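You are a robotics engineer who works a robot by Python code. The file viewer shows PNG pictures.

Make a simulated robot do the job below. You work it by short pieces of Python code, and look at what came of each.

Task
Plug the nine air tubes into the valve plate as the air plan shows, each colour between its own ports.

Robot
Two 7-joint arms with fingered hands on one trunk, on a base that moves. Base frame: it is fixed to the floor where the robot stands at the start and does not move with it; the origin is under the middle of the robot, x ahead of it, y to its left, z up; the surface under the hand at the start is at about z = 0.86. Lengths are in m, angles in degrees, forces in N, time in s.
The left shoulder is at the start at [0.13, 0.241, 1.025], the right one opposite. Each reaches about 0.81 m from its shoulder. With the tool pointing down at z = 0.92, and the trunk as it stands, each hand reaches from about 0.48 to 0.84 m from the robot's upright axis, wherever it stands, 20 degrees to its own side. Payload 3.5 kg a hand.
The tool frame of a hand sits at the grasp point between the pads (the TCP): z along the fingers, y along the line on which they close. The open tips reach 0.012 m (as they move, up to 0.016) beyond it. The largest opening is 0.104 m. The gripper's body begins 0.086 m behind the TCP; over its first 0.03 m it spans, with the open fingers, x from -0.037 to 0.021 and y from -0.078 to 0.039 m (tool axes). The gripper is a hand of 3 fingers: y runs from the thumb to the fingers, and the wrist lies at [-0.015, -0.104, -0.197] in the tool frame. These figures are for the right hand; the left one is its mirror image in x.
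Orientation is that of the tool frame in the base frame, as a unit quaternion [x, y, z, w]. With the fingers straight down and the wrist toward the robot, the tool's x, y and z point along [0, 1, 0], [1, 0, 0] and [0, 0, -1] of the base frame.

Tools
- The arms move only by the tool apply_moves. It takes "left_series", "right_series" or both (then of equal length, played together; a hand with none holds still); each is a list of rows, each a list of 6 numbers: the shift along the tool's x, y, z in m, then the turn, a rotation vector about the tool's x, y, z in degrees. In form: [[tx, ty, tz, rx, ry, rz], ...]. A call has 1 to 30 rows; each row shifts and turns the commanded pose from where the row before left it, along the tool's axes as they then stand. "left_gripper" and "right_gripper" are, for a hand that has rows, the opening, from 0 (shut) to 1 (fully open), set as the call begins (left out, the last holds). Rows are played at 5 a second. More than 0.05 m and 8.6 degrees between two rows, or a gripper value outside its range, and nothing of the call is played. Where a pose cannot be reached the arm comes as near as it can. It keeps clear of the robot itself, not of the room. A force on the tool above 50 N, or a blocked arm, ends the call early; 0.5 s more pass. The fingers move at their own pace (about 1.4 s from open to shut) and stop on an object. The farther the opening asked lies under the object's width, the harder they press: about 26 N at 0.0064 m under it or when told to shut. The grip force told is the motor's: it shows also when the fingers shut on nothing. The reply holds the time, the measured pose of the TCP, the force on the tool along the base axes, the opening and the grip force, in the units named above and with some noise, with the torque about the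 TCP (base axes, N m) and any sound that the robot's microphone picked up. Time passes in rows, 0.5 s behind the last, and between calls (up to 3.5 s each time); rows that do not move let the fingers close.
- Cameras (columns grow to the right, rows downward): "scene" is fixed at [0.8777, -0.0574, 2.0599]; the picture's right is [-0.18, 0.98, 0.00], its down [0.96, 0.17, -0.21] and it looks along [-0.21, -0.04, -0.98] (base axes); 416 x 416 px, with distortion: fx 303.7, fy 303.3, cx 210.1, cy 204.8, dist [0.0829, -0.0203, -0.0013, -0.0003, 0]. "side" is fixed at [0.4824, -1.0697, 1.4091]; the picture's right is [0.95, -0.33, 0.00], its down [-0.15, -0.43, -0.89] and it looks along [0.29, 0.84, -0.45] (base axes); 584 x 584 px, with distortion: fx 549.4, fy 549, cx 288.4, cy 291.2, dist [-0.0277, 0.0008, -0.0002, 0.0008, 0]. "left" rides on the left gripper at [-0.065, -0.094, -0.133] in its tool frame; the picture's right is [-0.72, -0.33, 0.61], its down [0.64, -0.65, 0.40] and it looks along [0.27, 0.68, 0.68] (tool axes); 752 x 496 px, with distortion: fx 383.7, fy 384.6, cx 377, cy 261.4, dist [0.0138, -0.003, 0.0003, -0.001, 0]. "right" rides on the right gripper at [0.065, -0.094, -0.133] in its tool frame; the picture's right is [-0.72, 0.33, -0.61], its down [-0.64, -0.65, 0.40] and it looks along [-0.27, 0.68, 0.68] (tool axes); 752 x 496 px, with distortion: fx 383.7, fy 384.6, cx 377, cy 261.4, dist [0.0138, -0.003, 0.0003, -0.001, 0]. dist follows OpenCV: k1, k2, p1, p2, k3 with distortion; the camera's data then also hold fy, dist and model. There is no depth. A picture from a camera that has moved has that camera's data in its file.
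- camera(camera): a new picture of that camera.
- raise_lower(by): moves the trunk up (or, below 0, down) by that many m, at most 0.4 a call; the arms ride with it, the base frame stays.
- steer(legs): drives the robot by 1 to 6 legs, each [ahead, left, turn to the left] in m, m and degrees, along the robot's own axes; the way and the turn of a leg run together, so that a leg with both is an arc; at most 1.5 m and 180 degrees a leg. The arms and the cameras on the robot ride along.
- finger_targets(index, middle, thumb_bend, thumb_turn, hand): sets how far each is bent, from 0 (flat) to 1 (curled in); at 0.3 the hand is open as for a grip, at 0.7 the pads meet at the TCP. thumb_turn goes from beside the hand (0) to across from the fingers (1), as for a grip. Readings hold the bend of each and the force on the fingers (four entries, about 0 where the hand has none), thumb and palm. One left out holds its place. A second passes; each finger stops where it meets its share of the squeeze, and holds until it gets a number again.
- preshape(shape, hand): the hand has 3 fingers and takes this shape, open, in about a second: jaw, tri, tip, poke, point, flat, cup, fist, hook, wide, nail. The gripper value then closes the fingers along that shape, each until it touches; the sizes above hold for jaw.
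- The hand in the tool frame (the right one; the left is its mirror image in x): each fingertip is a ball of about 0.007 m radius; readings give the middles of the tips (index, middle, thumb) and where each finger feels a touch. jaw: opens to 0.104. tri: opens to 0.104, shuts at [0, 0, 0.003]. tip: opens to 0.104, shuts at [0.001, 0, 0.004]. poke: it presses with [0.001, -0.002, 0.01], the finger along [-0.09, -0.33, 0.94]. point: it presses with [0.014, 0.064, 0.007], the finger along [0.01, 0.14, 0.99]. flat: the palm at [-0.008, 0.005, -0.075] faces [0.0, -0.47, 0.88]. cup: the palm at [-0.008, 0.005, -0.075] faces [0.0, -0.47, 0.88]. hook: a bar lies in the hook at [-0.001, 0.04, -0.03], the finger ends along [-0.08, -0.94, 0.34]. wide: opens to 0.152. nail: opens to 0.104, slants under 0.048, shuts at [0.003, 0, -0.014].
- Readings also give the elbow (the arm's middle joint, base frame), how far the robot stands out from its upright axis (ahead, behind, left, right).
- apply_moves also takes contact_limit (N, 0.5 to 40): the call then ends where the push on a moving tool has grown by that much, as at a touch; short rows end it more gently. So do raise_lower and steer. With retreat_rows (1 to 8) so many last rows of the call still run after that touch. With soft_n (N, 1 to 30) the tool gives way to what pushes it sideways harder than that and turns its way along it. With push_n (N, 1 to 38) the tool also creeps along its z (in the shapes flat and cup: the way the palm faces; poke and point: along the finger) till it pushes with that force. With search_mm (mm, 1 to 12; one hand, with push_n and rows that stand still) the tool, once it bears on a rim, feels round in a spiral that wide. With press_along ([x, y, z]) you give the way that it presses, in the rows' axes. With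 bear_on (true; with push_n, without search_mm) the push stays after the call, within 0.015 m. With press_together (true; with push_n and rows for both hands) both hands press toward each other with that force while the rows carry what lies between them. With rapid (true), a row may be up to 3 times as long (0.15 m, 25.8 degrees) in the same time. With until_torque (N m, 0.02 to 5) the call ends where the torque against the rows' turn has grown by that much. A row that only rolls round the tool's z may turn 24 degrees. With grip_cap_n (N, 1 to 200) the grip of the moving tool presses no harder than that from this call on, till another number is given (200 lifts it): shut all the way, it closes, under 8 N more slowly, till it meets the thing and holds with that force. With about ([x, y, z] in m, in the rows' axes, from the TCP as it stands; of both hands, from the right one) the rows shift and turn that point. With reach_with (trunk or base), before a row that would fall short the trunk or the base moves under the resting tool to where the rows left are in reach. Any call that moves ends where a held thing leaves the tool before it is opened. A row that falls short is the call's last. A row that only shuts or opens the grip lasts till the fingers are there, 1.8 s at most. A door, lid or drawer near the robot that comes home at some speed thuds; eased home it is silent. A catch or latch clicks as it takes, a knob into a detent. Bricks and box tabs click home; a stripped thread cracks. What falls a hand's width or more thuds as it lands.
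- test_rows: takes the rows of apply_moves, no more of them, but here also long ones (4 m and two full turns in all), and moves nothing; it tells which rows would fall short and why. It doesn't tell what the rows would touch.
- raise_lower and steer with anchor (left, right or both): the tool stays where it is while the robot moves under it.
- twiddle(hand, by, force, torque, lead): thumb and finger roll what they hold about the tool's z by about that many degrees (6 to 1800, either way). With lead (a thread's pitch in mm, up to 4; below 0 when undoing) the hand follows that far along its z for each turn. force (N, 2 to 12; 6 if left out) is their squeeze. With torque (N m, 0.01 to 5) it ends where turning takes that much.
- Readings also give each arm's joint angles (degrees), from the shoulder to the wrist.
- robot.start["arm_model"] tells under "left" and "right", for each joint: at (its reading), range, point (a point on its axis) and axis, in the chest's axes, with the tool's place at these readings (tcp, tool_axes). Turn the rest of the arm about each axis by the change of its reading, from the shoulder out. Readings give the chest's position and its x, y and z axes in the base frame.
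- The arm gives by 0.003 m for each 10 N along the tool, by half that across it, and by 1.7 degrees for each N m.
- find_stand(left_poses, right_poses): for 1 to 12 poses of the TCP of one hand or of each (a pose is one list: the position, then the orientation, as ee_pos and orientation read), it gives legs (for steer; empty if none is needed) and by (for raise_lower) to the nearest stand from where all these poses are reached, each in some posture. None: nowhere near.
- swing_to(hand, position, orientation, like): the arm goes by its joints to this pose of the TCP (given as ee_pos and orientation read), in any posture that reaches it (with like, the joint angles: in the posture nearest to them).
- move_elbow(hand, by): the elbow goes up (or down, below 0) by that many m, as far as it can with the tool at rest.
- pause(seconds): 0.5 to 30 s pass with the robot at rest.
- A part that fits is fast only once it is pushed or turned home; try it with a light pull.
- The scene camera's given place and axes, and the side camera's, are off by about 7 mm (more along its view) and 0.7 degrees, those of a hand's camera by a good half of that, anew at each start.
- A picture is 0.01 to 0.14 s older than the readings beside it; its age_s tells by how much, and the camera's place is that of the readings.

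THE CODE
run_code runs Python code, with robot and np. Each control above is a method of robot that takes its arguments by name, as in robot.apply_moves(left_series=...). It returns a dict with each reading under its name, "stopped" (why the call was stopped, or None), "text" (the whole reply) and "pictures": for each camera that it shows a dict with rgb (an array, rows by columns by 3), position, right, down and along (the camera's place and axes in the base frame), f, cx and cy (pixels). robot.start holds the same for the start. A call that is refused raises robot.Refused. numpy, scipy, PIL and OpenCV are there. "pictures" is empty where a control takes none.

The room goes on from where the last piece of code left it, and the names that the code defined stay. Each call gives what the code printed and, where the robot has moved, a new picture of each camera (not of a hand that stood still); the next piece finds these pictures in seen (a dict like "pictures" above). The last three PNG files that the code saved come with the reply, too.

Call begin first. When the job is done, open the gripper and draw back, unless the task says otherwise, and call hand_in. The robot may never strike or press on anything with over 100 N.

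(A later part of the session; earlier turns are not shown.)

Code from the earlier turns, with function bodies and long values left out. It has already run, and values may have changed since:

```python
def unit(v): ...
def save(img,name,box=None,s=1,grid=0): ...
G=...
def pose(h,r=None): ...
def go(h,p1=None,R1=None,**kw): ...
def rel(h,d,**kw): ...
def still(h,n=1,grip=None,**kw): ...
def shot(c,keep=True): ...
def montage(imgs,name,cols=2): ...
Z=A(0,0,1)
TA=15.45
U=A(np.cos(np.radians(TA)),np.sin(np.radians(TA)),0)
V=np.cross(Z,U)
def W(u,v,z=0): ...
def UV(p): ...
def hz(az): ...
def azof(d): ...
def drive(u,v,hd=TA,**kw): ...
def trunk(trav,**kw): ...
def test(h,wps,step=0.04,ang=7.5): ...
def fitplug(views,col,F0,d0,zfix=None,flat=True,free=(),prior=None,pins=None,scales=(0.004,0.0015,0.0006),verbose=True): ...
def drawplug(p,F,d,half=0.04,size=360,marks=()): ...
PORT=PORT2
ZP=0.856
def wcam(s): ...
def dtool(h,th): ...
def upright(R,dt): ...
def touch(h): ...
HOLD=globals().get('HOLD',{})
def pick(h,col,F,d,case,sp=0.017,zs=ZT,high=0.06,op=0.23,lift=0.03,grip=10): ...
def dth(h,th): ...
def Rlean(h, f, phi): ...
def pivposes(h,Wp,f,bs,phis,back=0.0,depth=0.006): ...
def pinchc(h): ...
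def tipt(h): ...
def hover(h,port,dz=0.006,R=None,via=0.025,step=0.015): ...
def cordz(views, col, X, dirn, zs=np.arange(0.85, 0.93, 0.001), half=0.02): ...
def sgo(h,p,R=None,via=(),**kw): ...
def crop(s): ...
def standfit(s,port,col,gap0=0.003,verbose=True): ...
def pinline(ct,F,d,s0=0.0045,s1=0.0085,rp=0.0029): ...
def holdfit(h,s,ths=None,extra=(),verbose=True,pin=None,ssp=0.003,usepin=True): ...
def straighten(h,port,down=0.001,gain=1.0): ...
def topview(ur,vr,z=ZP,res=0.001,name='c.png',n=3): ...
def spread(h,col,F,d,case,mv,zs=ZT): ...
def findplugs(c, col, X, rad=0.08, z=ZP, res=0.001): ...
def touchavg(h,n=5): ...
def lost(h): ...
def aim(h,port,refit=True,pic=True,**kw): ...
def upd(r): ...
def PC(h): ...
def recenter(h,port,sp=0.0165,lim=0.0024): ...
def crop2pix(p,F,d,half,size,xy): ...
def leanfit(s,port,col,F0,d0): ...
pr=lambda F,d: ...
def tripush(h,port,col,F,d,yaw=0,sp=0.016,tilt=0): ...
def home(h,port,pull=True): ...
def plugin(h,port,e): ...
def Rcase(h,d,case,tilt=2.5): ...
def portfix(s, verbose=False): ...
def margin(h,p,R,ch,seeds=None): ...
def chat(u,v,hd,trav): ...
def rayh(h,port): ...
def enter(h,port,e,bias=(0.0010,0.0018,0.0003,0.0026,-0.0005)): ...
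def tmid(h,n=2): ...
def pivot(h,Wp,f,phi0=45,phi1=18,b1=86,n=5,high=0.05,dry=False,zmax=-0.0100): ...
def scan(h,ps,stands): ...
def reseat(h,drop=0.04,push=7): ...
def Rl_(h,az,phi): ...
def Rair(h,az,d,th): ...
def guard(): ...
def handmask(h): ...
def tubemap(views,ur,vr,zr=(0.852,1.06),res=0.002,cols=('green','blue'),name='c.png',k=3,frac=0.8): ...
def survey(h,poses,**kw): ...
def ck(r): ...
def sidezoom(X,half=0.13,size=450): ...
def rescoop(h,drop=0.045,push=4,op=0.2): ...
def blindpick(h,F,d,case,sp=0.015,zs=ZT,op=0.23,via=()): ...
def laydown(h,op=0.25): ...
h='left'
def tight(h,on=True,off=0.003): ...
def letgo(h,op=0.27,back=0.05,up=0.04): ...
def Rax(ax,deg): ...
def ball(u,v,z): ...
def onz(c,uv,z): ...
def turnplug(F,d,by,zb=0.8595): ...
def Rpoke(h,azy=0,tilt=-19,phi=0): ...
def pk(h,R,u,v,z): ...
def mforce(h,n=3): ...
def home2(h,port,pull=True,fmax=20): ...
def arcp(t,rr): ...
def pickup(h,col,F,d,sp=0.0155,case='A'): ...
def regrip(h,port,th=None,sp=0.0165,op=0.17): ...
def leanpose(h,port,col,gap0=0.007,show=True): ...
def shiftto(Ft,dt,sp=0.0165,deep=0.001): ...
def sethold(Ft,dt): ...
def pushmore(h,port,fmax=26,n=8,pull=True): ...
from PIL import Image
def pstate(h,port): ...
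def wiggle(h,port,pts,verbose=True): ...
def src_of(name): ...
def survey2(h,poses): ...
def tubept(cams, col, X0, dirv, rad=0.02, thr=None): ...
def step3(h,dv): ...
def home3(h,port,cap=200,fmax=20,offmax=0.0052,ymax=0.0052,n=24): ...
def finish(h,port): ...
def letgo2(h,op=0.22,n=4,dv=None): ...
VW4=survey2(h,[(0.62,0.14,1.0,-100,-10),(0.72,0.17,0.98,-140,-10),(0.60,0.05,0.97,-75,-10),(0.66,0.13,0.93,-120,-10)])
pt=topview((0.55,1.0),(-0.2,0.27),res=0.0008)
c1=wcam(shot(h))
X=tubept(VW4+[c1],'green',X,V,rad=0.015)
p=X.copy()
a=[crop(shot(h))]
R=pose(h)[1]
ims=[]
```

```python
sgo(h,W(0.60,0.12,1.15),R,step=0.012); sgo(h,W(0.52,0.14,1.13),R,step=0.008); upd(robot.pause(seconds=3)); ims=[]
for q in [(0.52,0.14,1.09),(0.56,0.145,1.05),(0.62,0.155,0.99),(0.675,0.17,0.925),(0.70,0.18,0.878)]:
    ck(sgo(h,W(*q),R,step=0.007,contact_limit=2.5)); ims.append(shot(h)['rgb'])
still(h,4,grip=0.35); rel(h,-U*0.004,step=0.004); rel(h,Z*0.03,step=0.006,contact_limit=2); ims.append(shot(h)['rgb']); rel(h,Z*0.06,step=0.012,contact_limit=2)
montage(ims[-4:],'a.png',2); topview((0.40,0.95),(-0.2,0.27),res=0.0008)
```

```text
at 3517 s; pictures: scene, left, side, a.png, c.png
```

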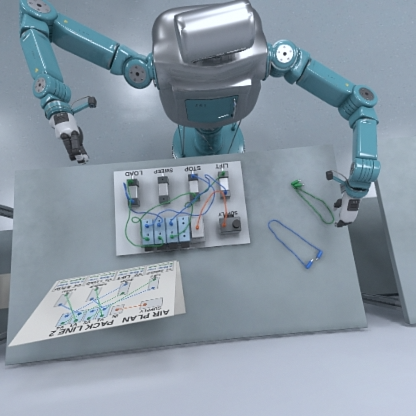

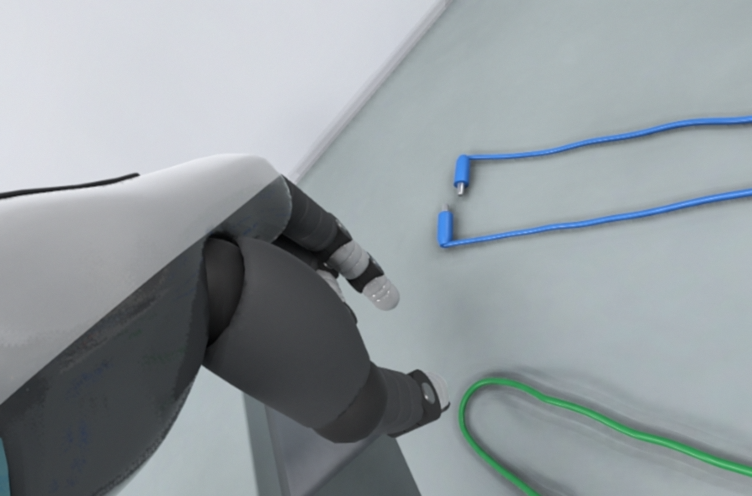

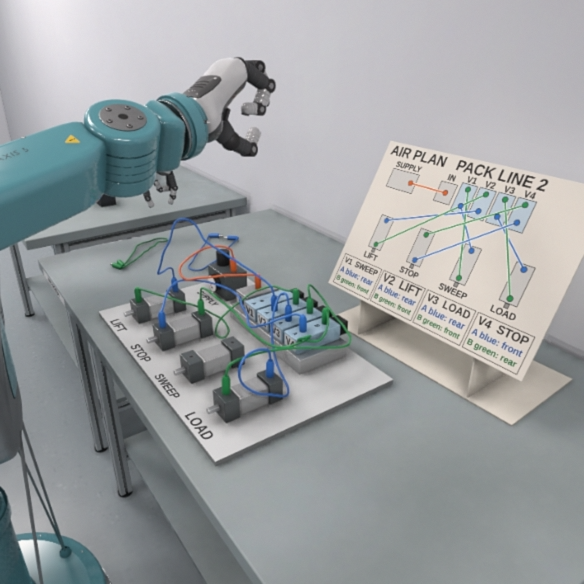

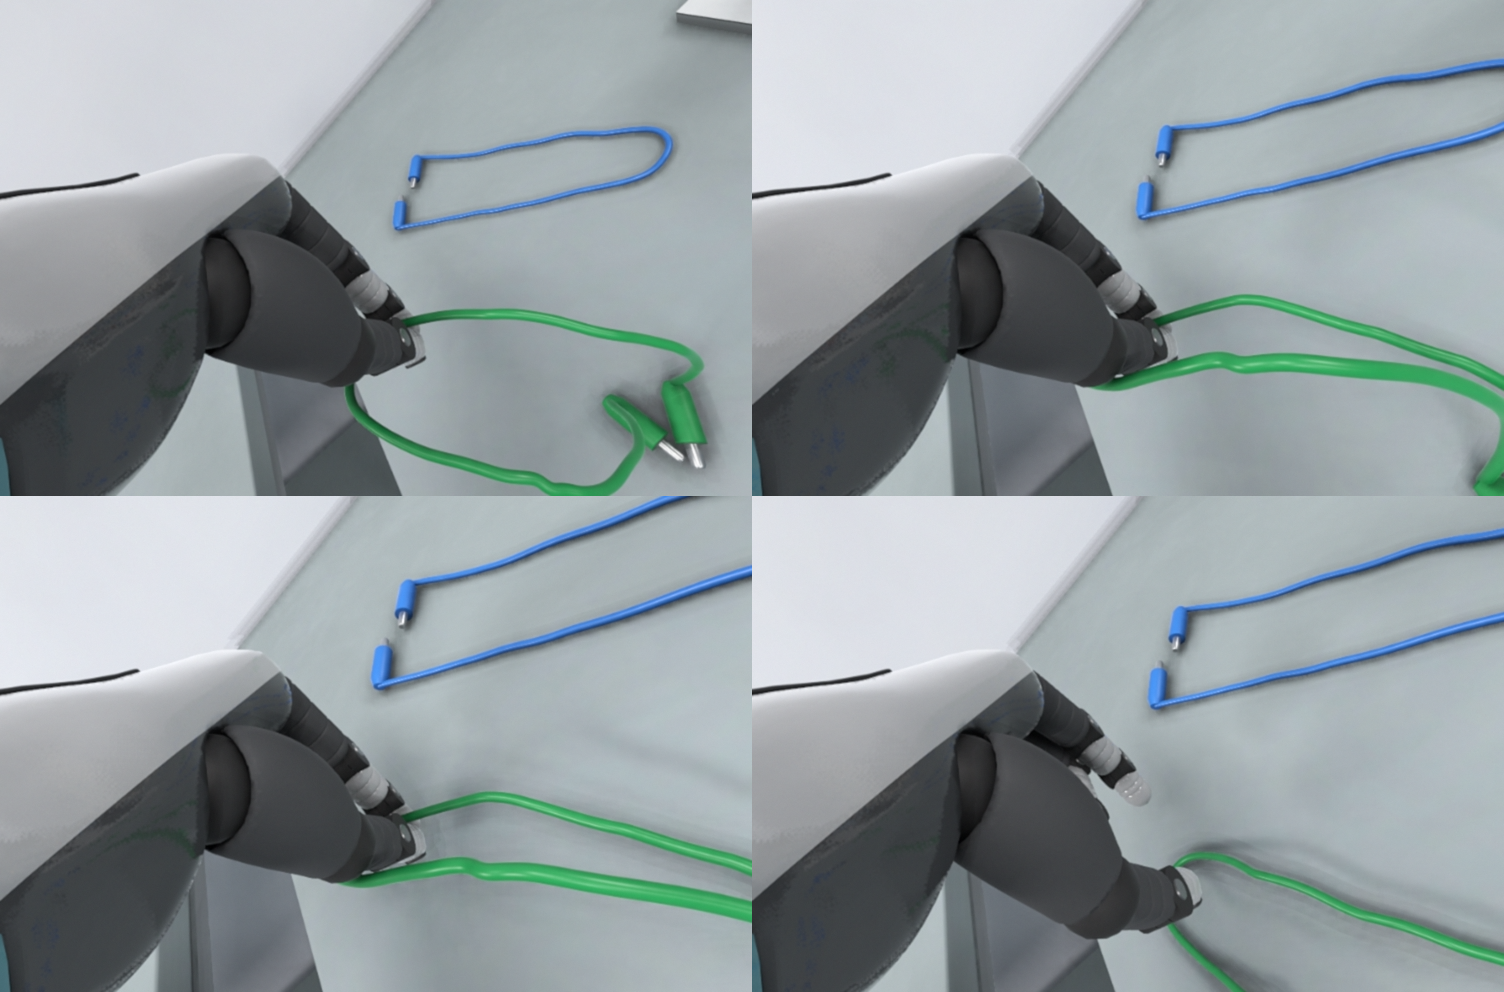

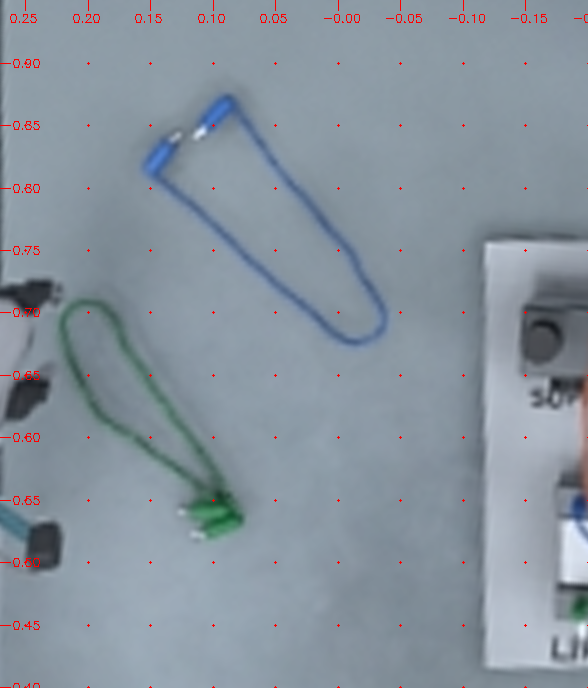

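```python
upd(robot.preshape(shape='nail',hand=h)); still(h,1,grip=0.23)
s=shot(h); L=findplugs(wcam(s),'blue',W(0.83,0.135,ZP),0.07)
F,d=L[0]; R=Rcase(h,d,'A'); pp_=F-d*0.0155; pp_[2]=0.845
scan(h,{'low':(pp_,R),'high':(pp_+Z*0.07,R)},[(0.07,v,TA+dh,tr) for v in(-0.2,-0.1,0.0) for dh in (10,0,-12) for tr in(0.14,0.2)])
```

```text
plug blue [0.8496 0.1029] az rel 136 score 66
  plug blue [0.8124 0.1482] az rel 145 score 78
(0.07, -0.2, 25.45, 0.14) low:X149 high:X150
(0.07, -0.2, 25.45, 0.2) low:X169 high:X168
(0.07, -0.2, 15.45, 0.14) low:X118 high:X122
(0.07, -0.2, 15.45, 0.2) low:X139 high:X138
(0.07, -0.2, 3.45, 0.14) low:X90 high:X93
(0.07, -0.2, 3.45, 0.2) low:X110 high:X104
(0.07, -0.1, 25.45, 0.14) low:X134 high:X141
(0.07, -0.1, 25.45, 0.2) low:X156 high:X156
(0.07, -0.1, 15.45, 0.14) low:X102 high:X110
(0.07, -0.1, 15.45, 0.2) low:X123 high:X123
(0.07, -0.1, 3.45, 0.14) low:X70 high:X74
(0.07, -0.1, 3.45, 0.2) low:X91 high:X91
(0.07, 0.0, 25.45, 0.14) low:X135 high:X138
(0.07, 0.0, 25.45, 0.2) low:X155 high:X152
(0.07, 0.0, 15.45, 0.14) low:X104 high:X102
(0.07, 0.0, 15.45, 0.2) low:X122 high:X116
(0.07, 0.0, 3.45, 0.14) low:X64 high:X68
(0.07, 0.0, 3.45, 0.2) low:X84 high:X83
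at 3520 s; pictures: scene, left, side
```

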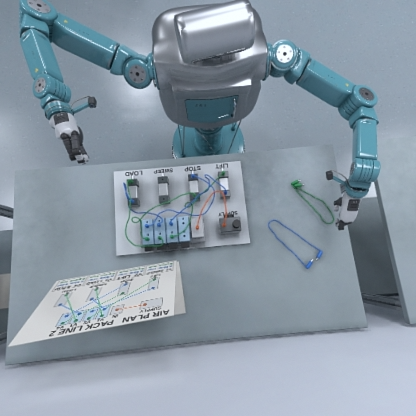

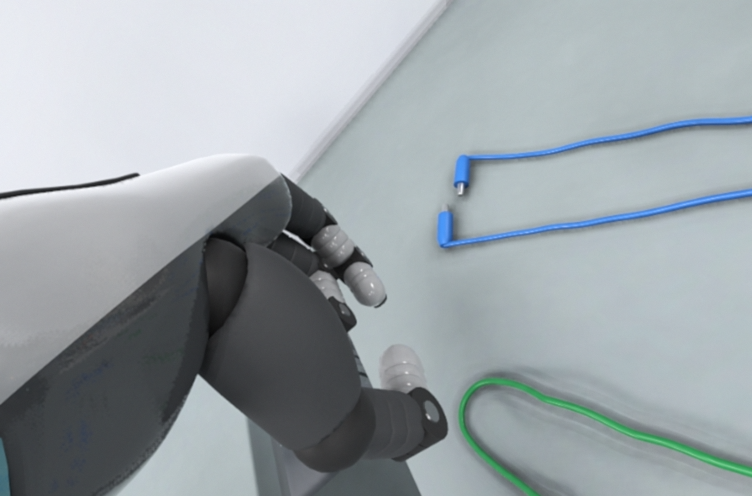

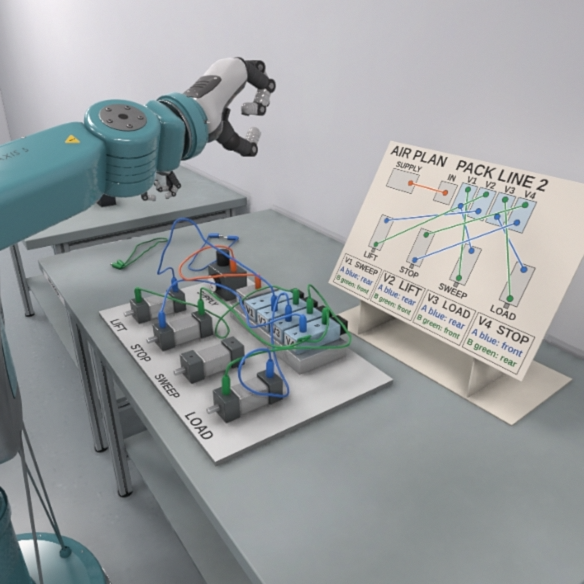

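```python
F,d=fitplug([wcam(s)],'blue',W(0.837,0.131,ZP),hz(TA-35),zfix=ZP,scales=(0.003,0.0015,0.0007),verbose=False); print(UV(F),azof(d)-TA); save(drawplug(wcam(s),F,d,0.04,400),'a.png')
R=Rcase(h,d,'A'); pp_=F-d*0.0155; pp_[2]=0.845
scan(h,{'low':(pp_,R),'high':(pp_+Z*0.07,R)},[(0.07,v,TA+dh,tr) for v in(-0.3,-0.2,-0.1) for dh in (10,0,-12) for tr in(0.14,0.2)])
```

```text
[0.8348 0.1321 0.856 ] -36.55886116829533
(0.07, -0.3, 25.45, 0.14) low:X17 high:X21
(0.07, -0.3, 25.45, 0.2) low:X39 high:X36
(0.07, -0.3, 15.45, 0.14) low:q4=40 high:q4=37
(0.07, -0.3, 15.45, 0.2) low:X5 high:X3
(0.07, -0.3, 3.45, 0.14) low:q4=62 high:q4=60
(0.07, -0.3, 3.45, 0.2) low:q4=50 high:q4=52
(0.07, -0.2, 25.45, 0.14) low:X9 high:X12
(0.07, -0.2, 25.45, 0.2) low:X32 high:X29
(0.07, -0.2, 15.45, 0.14) low:q4=49 high:q4=46
(0.07, -0.2, 15.45, 0.2) low:q4=27 high:q4=31
(0.07, -0.2, 3.45, 0.14) low:q4=70 high:q4=69
(0.07, -0.2, 3.45, 0.2) low:q4=59 high:q4=61
(0.07, -0.1, 25.45, 0.14) low:X16 high:X20
(0.07, -0.1, 25.45, 0.2) low:X38 high:X34
(0.07, -0.1, 15.45, 0.14) low:q4=45 high:q4=43
(0.07, -0.1, 15.45, 0.2) low:q4=14 high:q4=23
(0.07, -0.1, 3.45, 0.14) low:q4=70 high:q4=68
(0.07, -0.1, 3.45, 0.2) low:q4=59 high:q4=61
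at 3520 s; pictures: a.png
```

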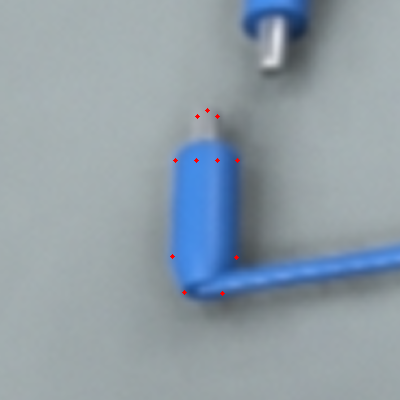

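```python
sgo(h,W(0.68,0.15,1.06),Rl_(h,-80,0),step=0.03); drive(0.07,-0.21,TA-7); trunk(0.16); print(UV(pose('right')[0]),UV(pose(h)[0]))
pickup(h,'blue',F,d,sp=0.0155); print(G['st']['left_joint angles'])
```

```text
base [ 0.0694 -0.2128] 8.8
[ 0.5025 -0.6223  1.2401] [0.7193 0.0873 1.0022]
  (touch)
  touch z 0.843 expected 0.842
  w 0.0243 ff [0.0, 0.0, 0.0, 0.0, 0.4] F [-0.4, 0.4, 0.4] tips [[-2.1, 19.2, -13.9], [-2.2, -19.8, -15.2]] touch [None, None, [-0.9, -19.9, -6.4]]
  w 0.0078 ff [5.7, 0.0, 0.0, 0.0, 6.3] F [0.1, -0.2, 4.7] tips [[-2.3, 10.5, -14.3], [-3.2, -13.7, -14.3]] touch [[-4.3, 5.1, -12.6], None, [-2.7, -9.0, -12.5]]
  in tool F [-19.   -1.4 -12.8] d [-0.999  0.043 -0.001] pinch at 16.0 mm
  w 0.0064 ff [8.4, 0.1, 0.1, 0.1, 8.4] F [0.3, -0.3, -0.2] tips [[-3.5, 9.2, -14.6], [-2.3, -13.2, -15.7]] touch [[-2.9, 5.3, -14.2], None, [-3.5, -9.1, -15.3]]
  mid [ -3.0125  -1.6375 -14.5125]
[84.1, 32.1, -40.7, 59.8, 15.7, -95.4, 64.0]
at 3538 s; pictures: scene, right, left, side, a.png
```

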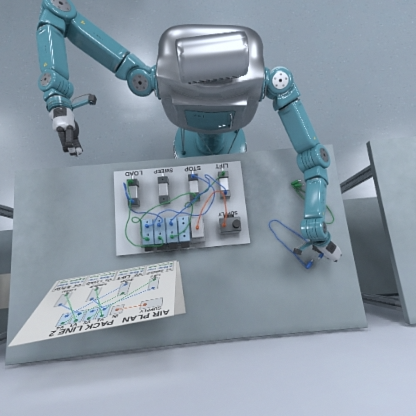

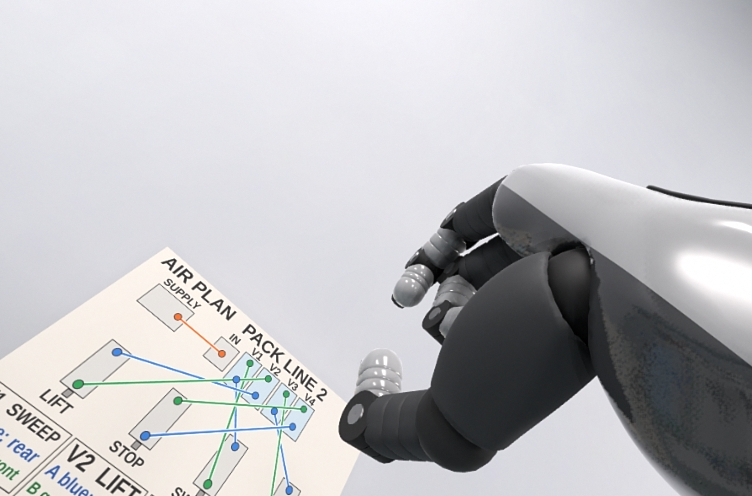

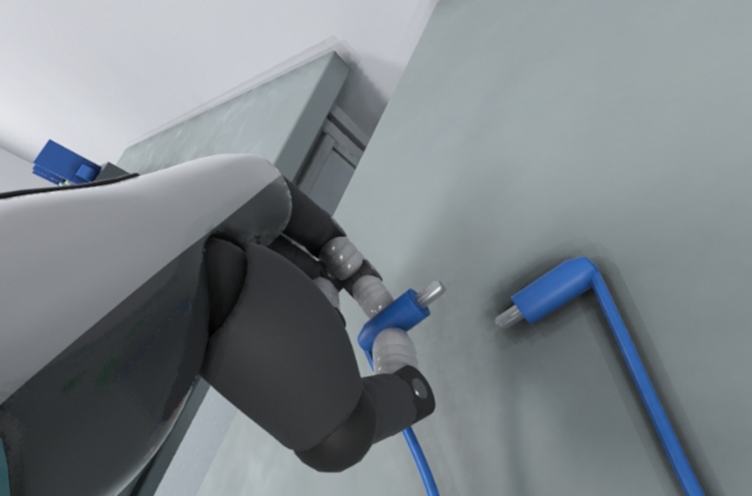

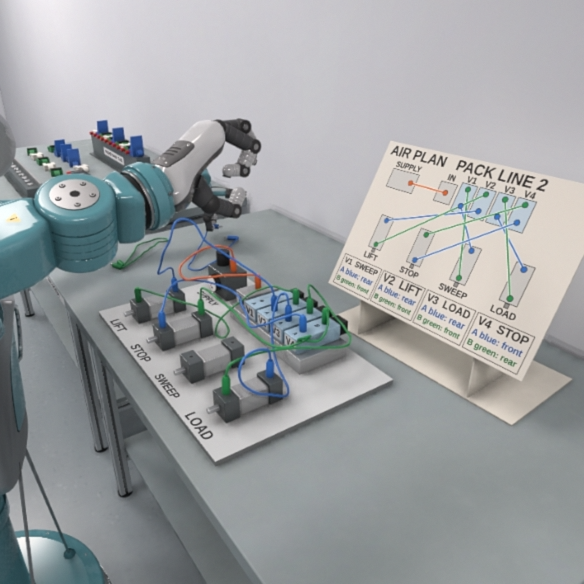

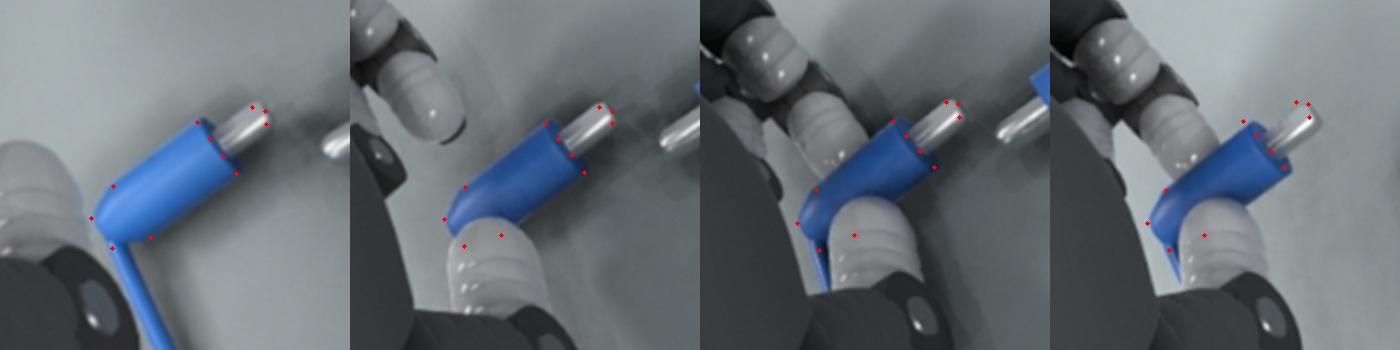

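```python
R=pose(h)[1]; ck(sgo(h,W(0.78,0.10,1.02),Rl_(h,-55,0),step=0.015,ang=5)); trunk(0.32)
ck(sgo(h,W(0.66,0.02,1.25),Rl_(h,-80,0),step=0.015,ang=5))
print(test(h,[(W(0.58,0.0,1.36),Rl_(h,-90,0))])[:300])
ck(sgo(h,W(0.58,0.0,1.36),Rl_(h,-90,0),step=0.012,ang=5)); upd(robot.pause(seconds=2)); touch(h); print(G['st']['left_joint angles'])
topview((0.35,0.95),(-0.3,0.27),res=0.001)
```

```text
every row is in reach
left fingertips at the last pose, as now bent (base frame): [[0.57, 0.154, 1.375], [0.556, 0.161, 1.419], [0.548, 0.149, 1.376]]
  w 0.0062 ff [8.2, 0.0, 0.0, 0.0, 8.1] F [0.9, -0.3, -0.6] tips [[-3.5, 9.2, -14.6], [-3.1, -13.2, -15.0]] touch [[-3.1, 5.3, -13.4], None, [-3.0, -8.2, -14.8]]
[123.4, 41.4, -60.2, 87.1, 77.6, -115.3, 46.0]
at 3552 s; pictures: scene, right, left, side, c.png
```

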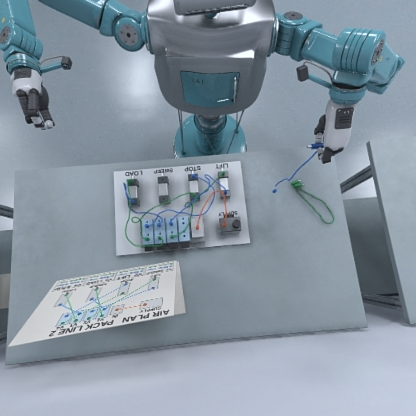

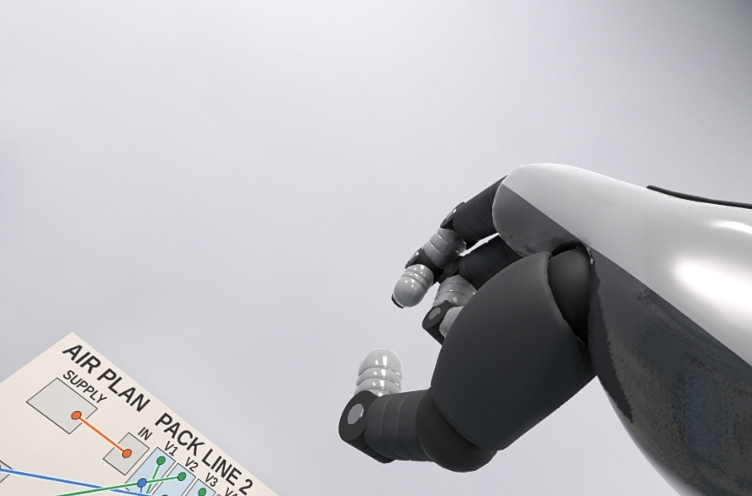

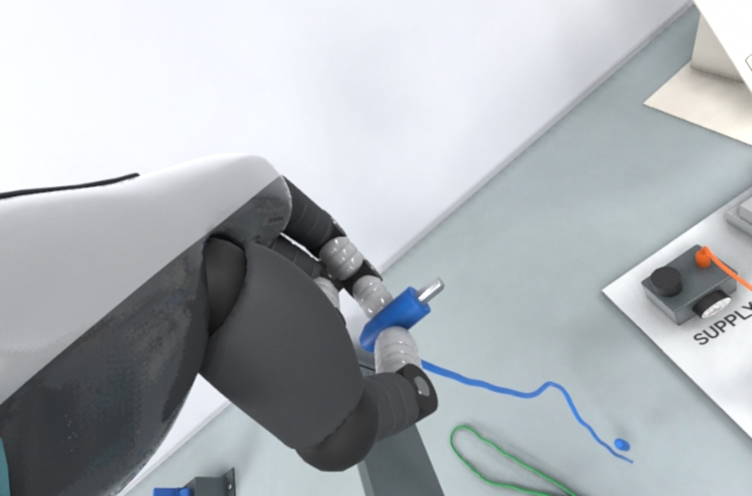

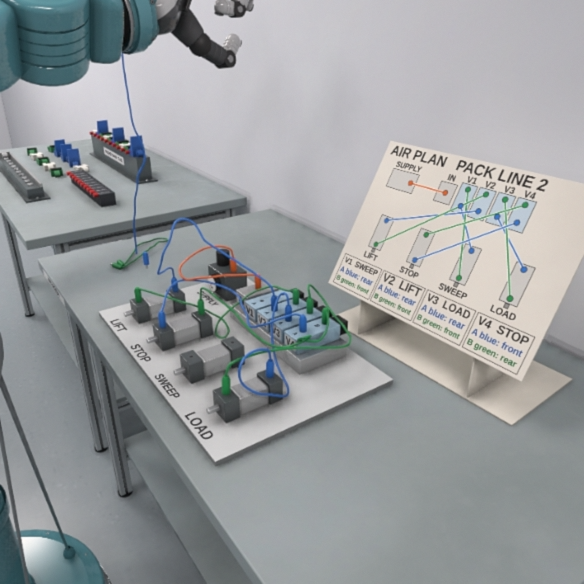

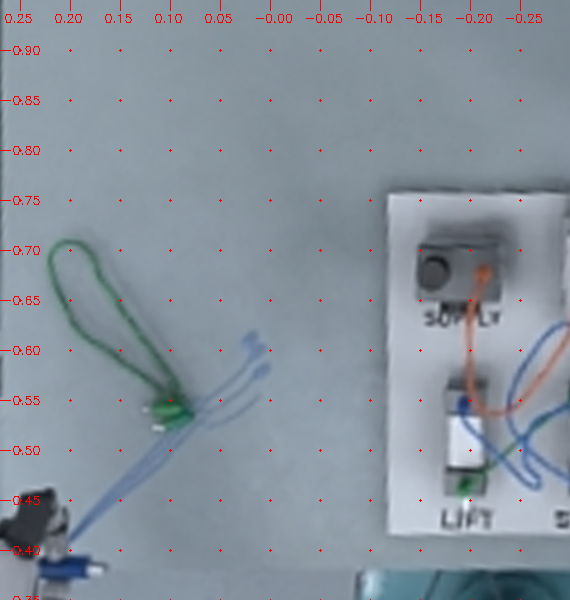

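```python
upd(robot.pause(seconds=8)); s=shot(h)
Image.fromarray(s['rgb']).crop((450,300,752,496)).resize((906,588),Image.BICUBIC).save('a.png'); s2=shot('side'); Image.fromarray(s2['rgb']).crop((80,150,220,300)).resize((560,600),Image.BICUBIC).save('b.png')
```

```text
at 3564 s; pictures: scene, side, a.png, b.png
```

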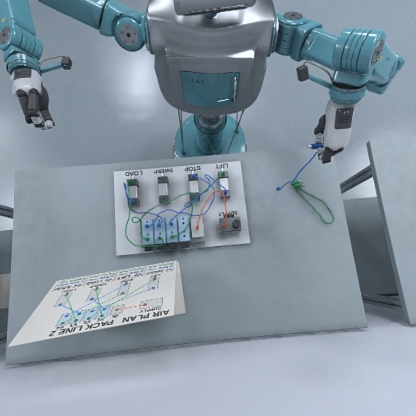

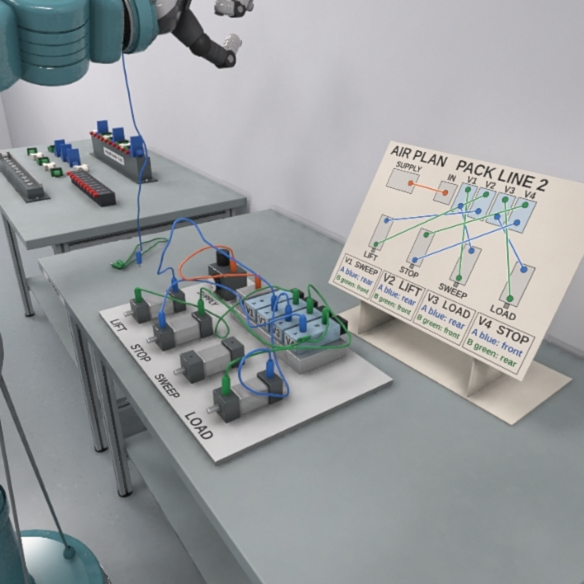

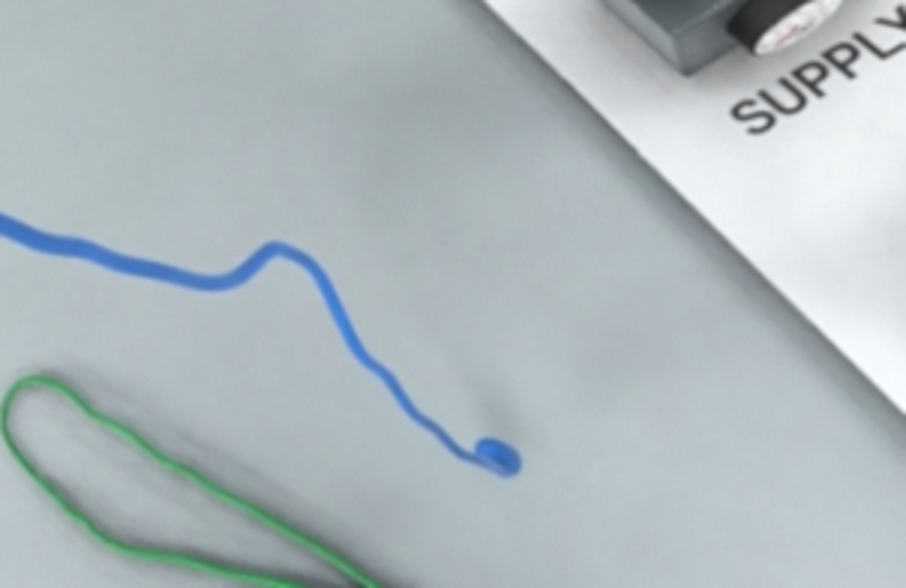

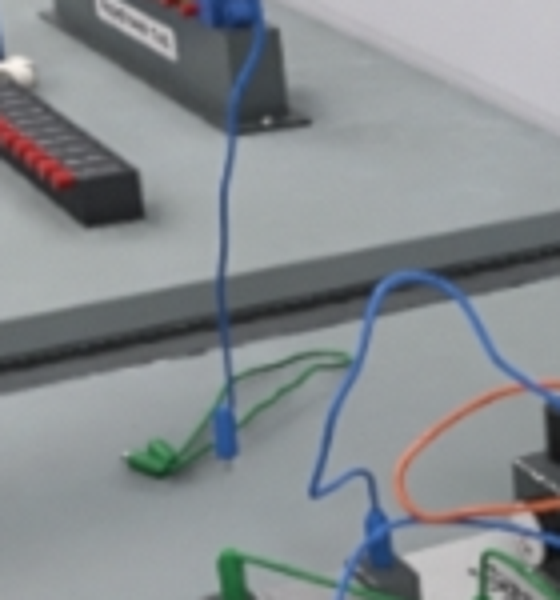

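```python
R=Rl_(h,-90,0)
ck(sgo(h,W(0.52,-0.03,1.345),R,step=0.006)); upd(robot.pause(seconds=2)); ck(sgo(h,W(0.515,-0.04,1.30),R,step=0.007)); ck(sgo(h,W(0.50,-0.12,1.24),R,step=0.01))
drive(0.0,-0.42,anchor='left'); trunk(0.29,anchor='left')
ck(sgo(h,W(0.465,-0.25,1.14),R,step=0.012,contact_limit=3)); drive(-0.02,-0.55,anchor='left')
ck(sgo(h,W(0.465,-0.35,1.05),R,step=0.012,contact_limit=3)); ck(sgo(h,W(0.475,-0.38,0.99),Rl_(h,-90,10),step=0.012,contact_limit=3)); touch(h)
s=shot(h); F,d=holdfit(h,s,ths=[-10,0,10],usepin=False); topview((0.36,0.80),(-0.55,0.15),z=0.9,res=0.0008)
```

```text
base [ 0.003  -0.4186] 15.9
base [-0.0225 -0.5509] 15.4
  w 0.0062 ff [9.4, 0.1, 0.1, 0.0, 9.5] F [0.2, 0.0, 0.5] tips [[-3.3, 8.9, -14.1], [-2.5, -12.8, -14.6]] touch [[-3.8, 6.4, -13.6], None, [-2.4, -8.4, -14.5]]
  hold d [-1.   -0.07 -0.07] th -3.7 sp 16.6 off [-0.1  0.1  1.9] tip [-31.6  -3.9 -14.4] score 109
at 3604 s; pictures: scene, right, left, side, c.png
```

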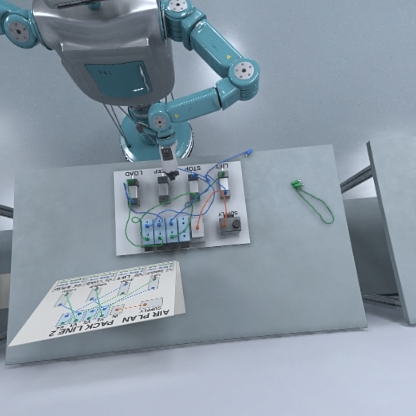

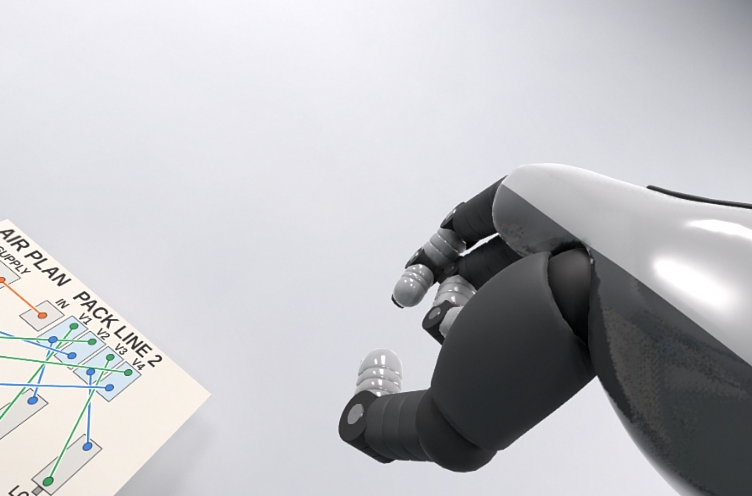

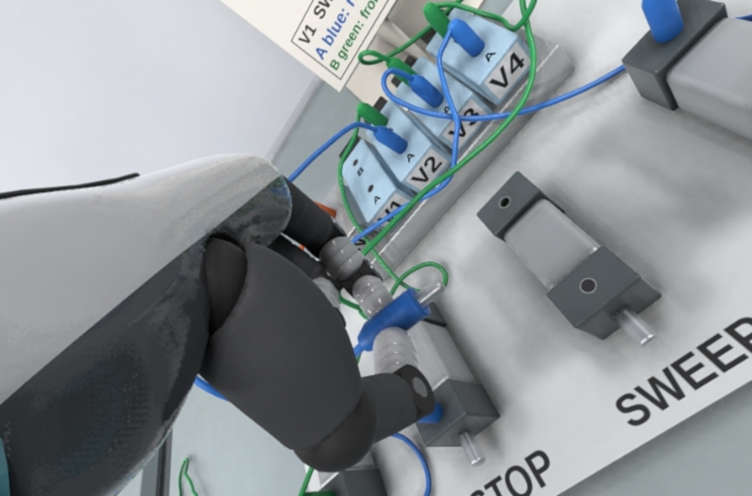

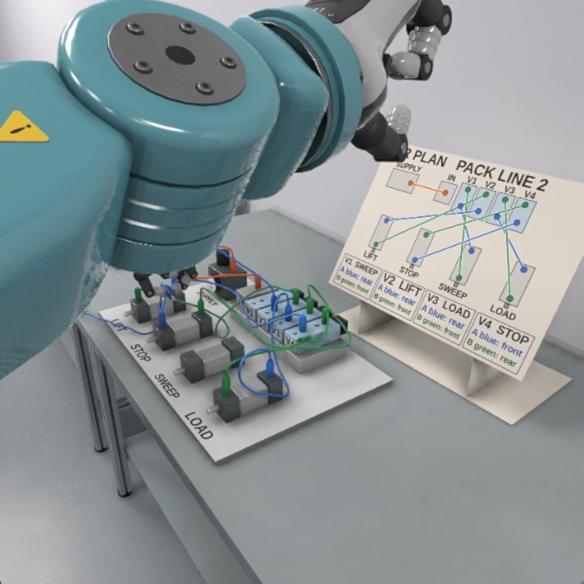

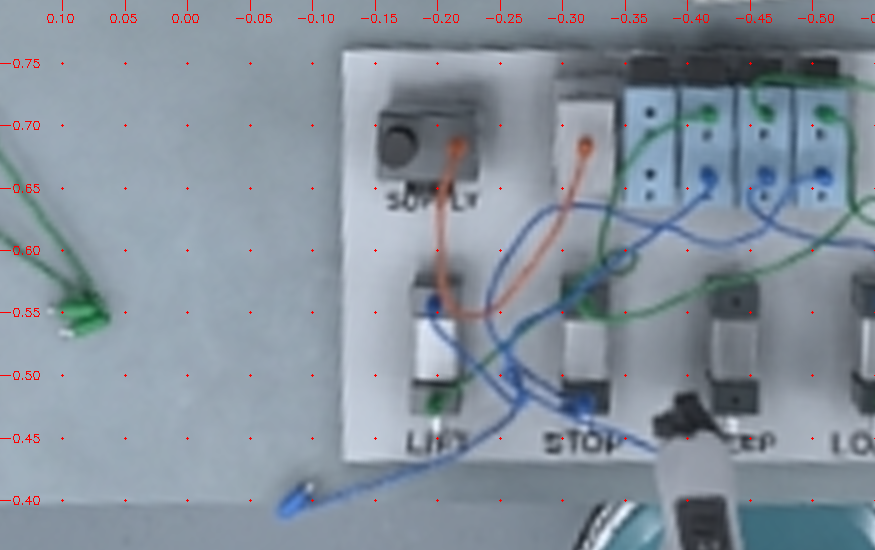

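```python
HOLD[h]['sp']=0.0164
pivot(h,PORT['SWEEPf']+V*0.020,-V); touch(h); topview((0.30,0.80),(-0.55,0.15),z=0.87,res=0.0009)
```

```text
pivot -4:x2.9,z-14.8,g10 11:x3.2,z-14.6,g10 25:x3.1,z-14.1,g8 39:x4.0,z-12.7,g9 54:x4.3,z-10.1,g10 68:x4.2,z-9.3,g9 free z-9.6
  hold d [-0.47 -0.03  0.88] th 62.1 sp 17.4 off [ 0.1 -0.1  0.1] tip [-16.7  -3.2  11.5] score 147 pin 10.7/0.00*
  w 0.0056 ff [9.0, 0.1, 0.0, 0.1, 9.3] F [0.9, -0.4, -0.6] tips [[-3.8, 8.1, -13.0], [-3.1, -12.8, -15.3]] touch [[-3.3, 5.5, -9.3], None, [-4.2, -7.0, -10.7]]
at 3621 s; pictures: scene, left, side, b.png, c.png
```

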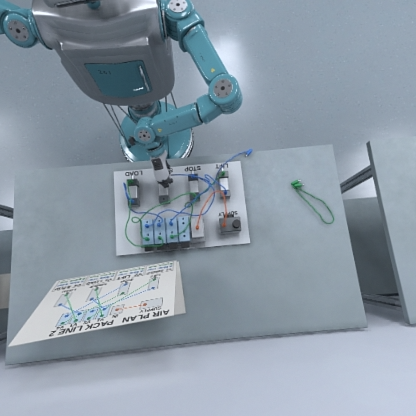

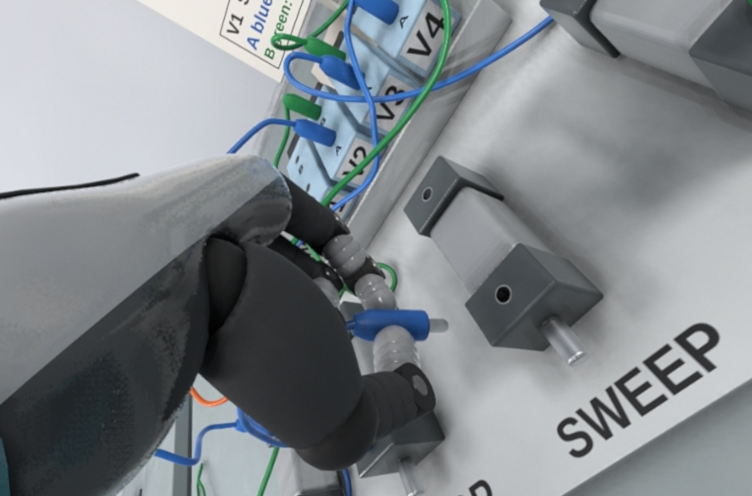

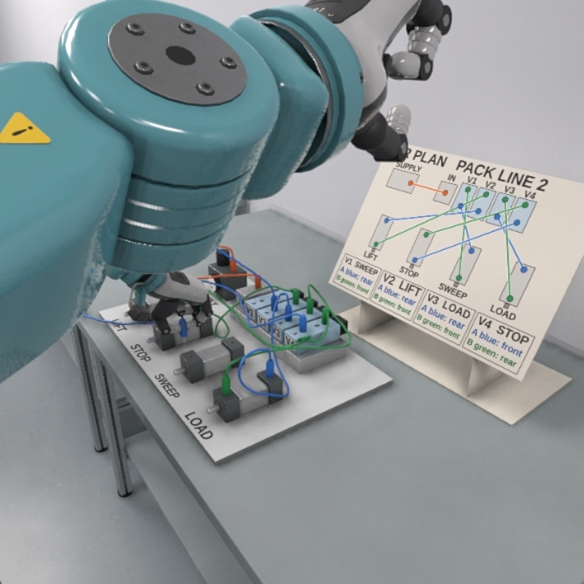

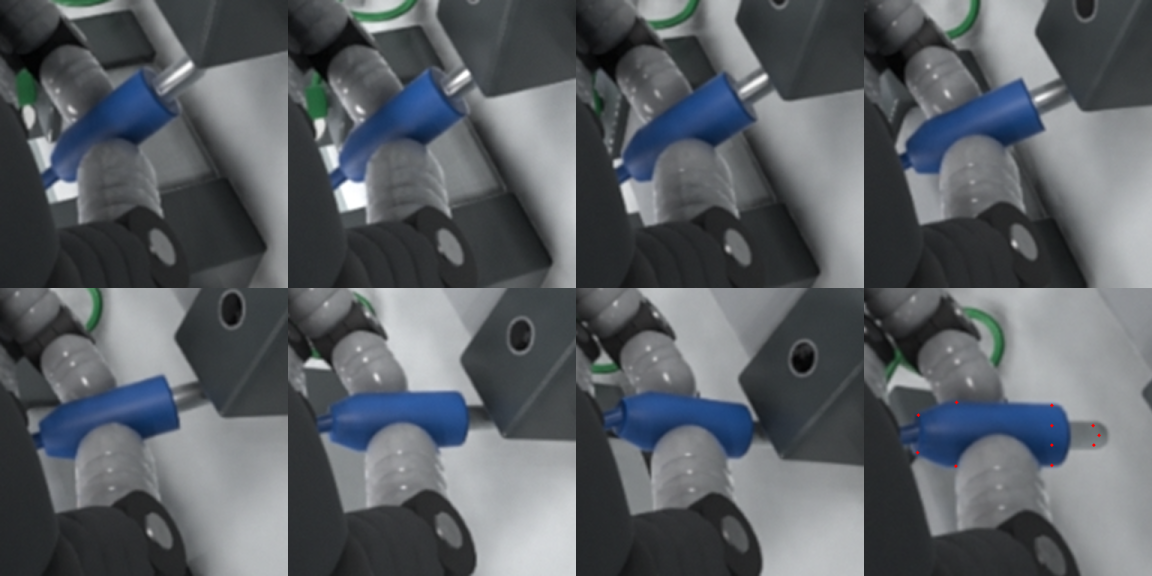

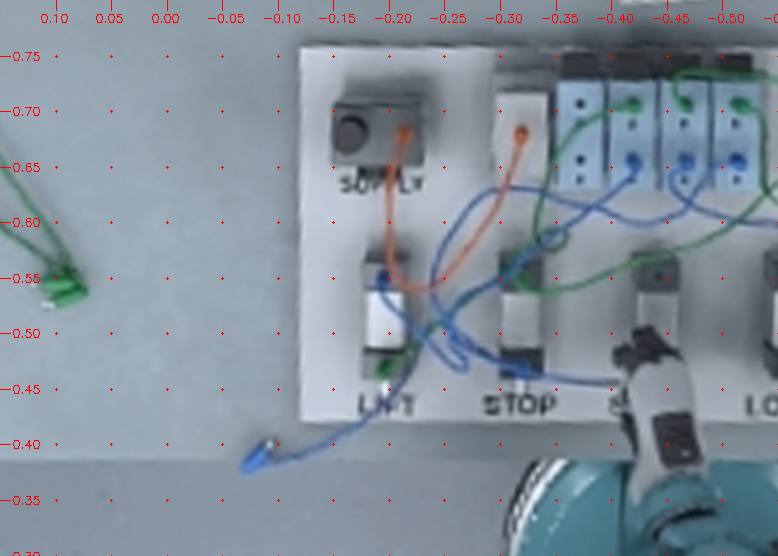

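```python
R=Rl_(h,-90,10); ims=[]
ck(sgo(h,W(0.46,-0.385,1.05),R,step=0.01,contact_limit=3)); ck(sgo(h,W(0.46,-0.33,1.17),R,step=0.01,contact_limit=3)); ims.append(shot(h)['rgb'])
drive(0.0,-0.42,anchor='left')
ck(sgo(h,W(0.47,-0.22,1.28),R,step=0.01,contact_limit=3)); ims.append(shot(h)['rgb'])
ck(sgo(h,W(0.49,-0.10,1.37),Rl_(h,-90,0),step=0.008,contact_limit=3)); ims.append(shot(h)['rgb']); touch(h)
montage(ims,'a.png',2); topview((0.30,0.80),(-0.55,0.15),z=0.87,res=0.0009,n=1)
```

```text
base [ 0.0008 -0.4202] 15.6
  w 0.0058 ff [9.1, 0.0, 0.0, 0.0, 9.2] F [-0.3, -0.5, -0.3] tips [[-3.8, 8.1, -13.0], [-3.1, -12.8, -15.3]] touch [[-4.8, 5.1, -9.0], None, [-3.9, -7.7, -11.9]]
at 3650 s; pictures: scene, right, left, side, a.png, c.png
```

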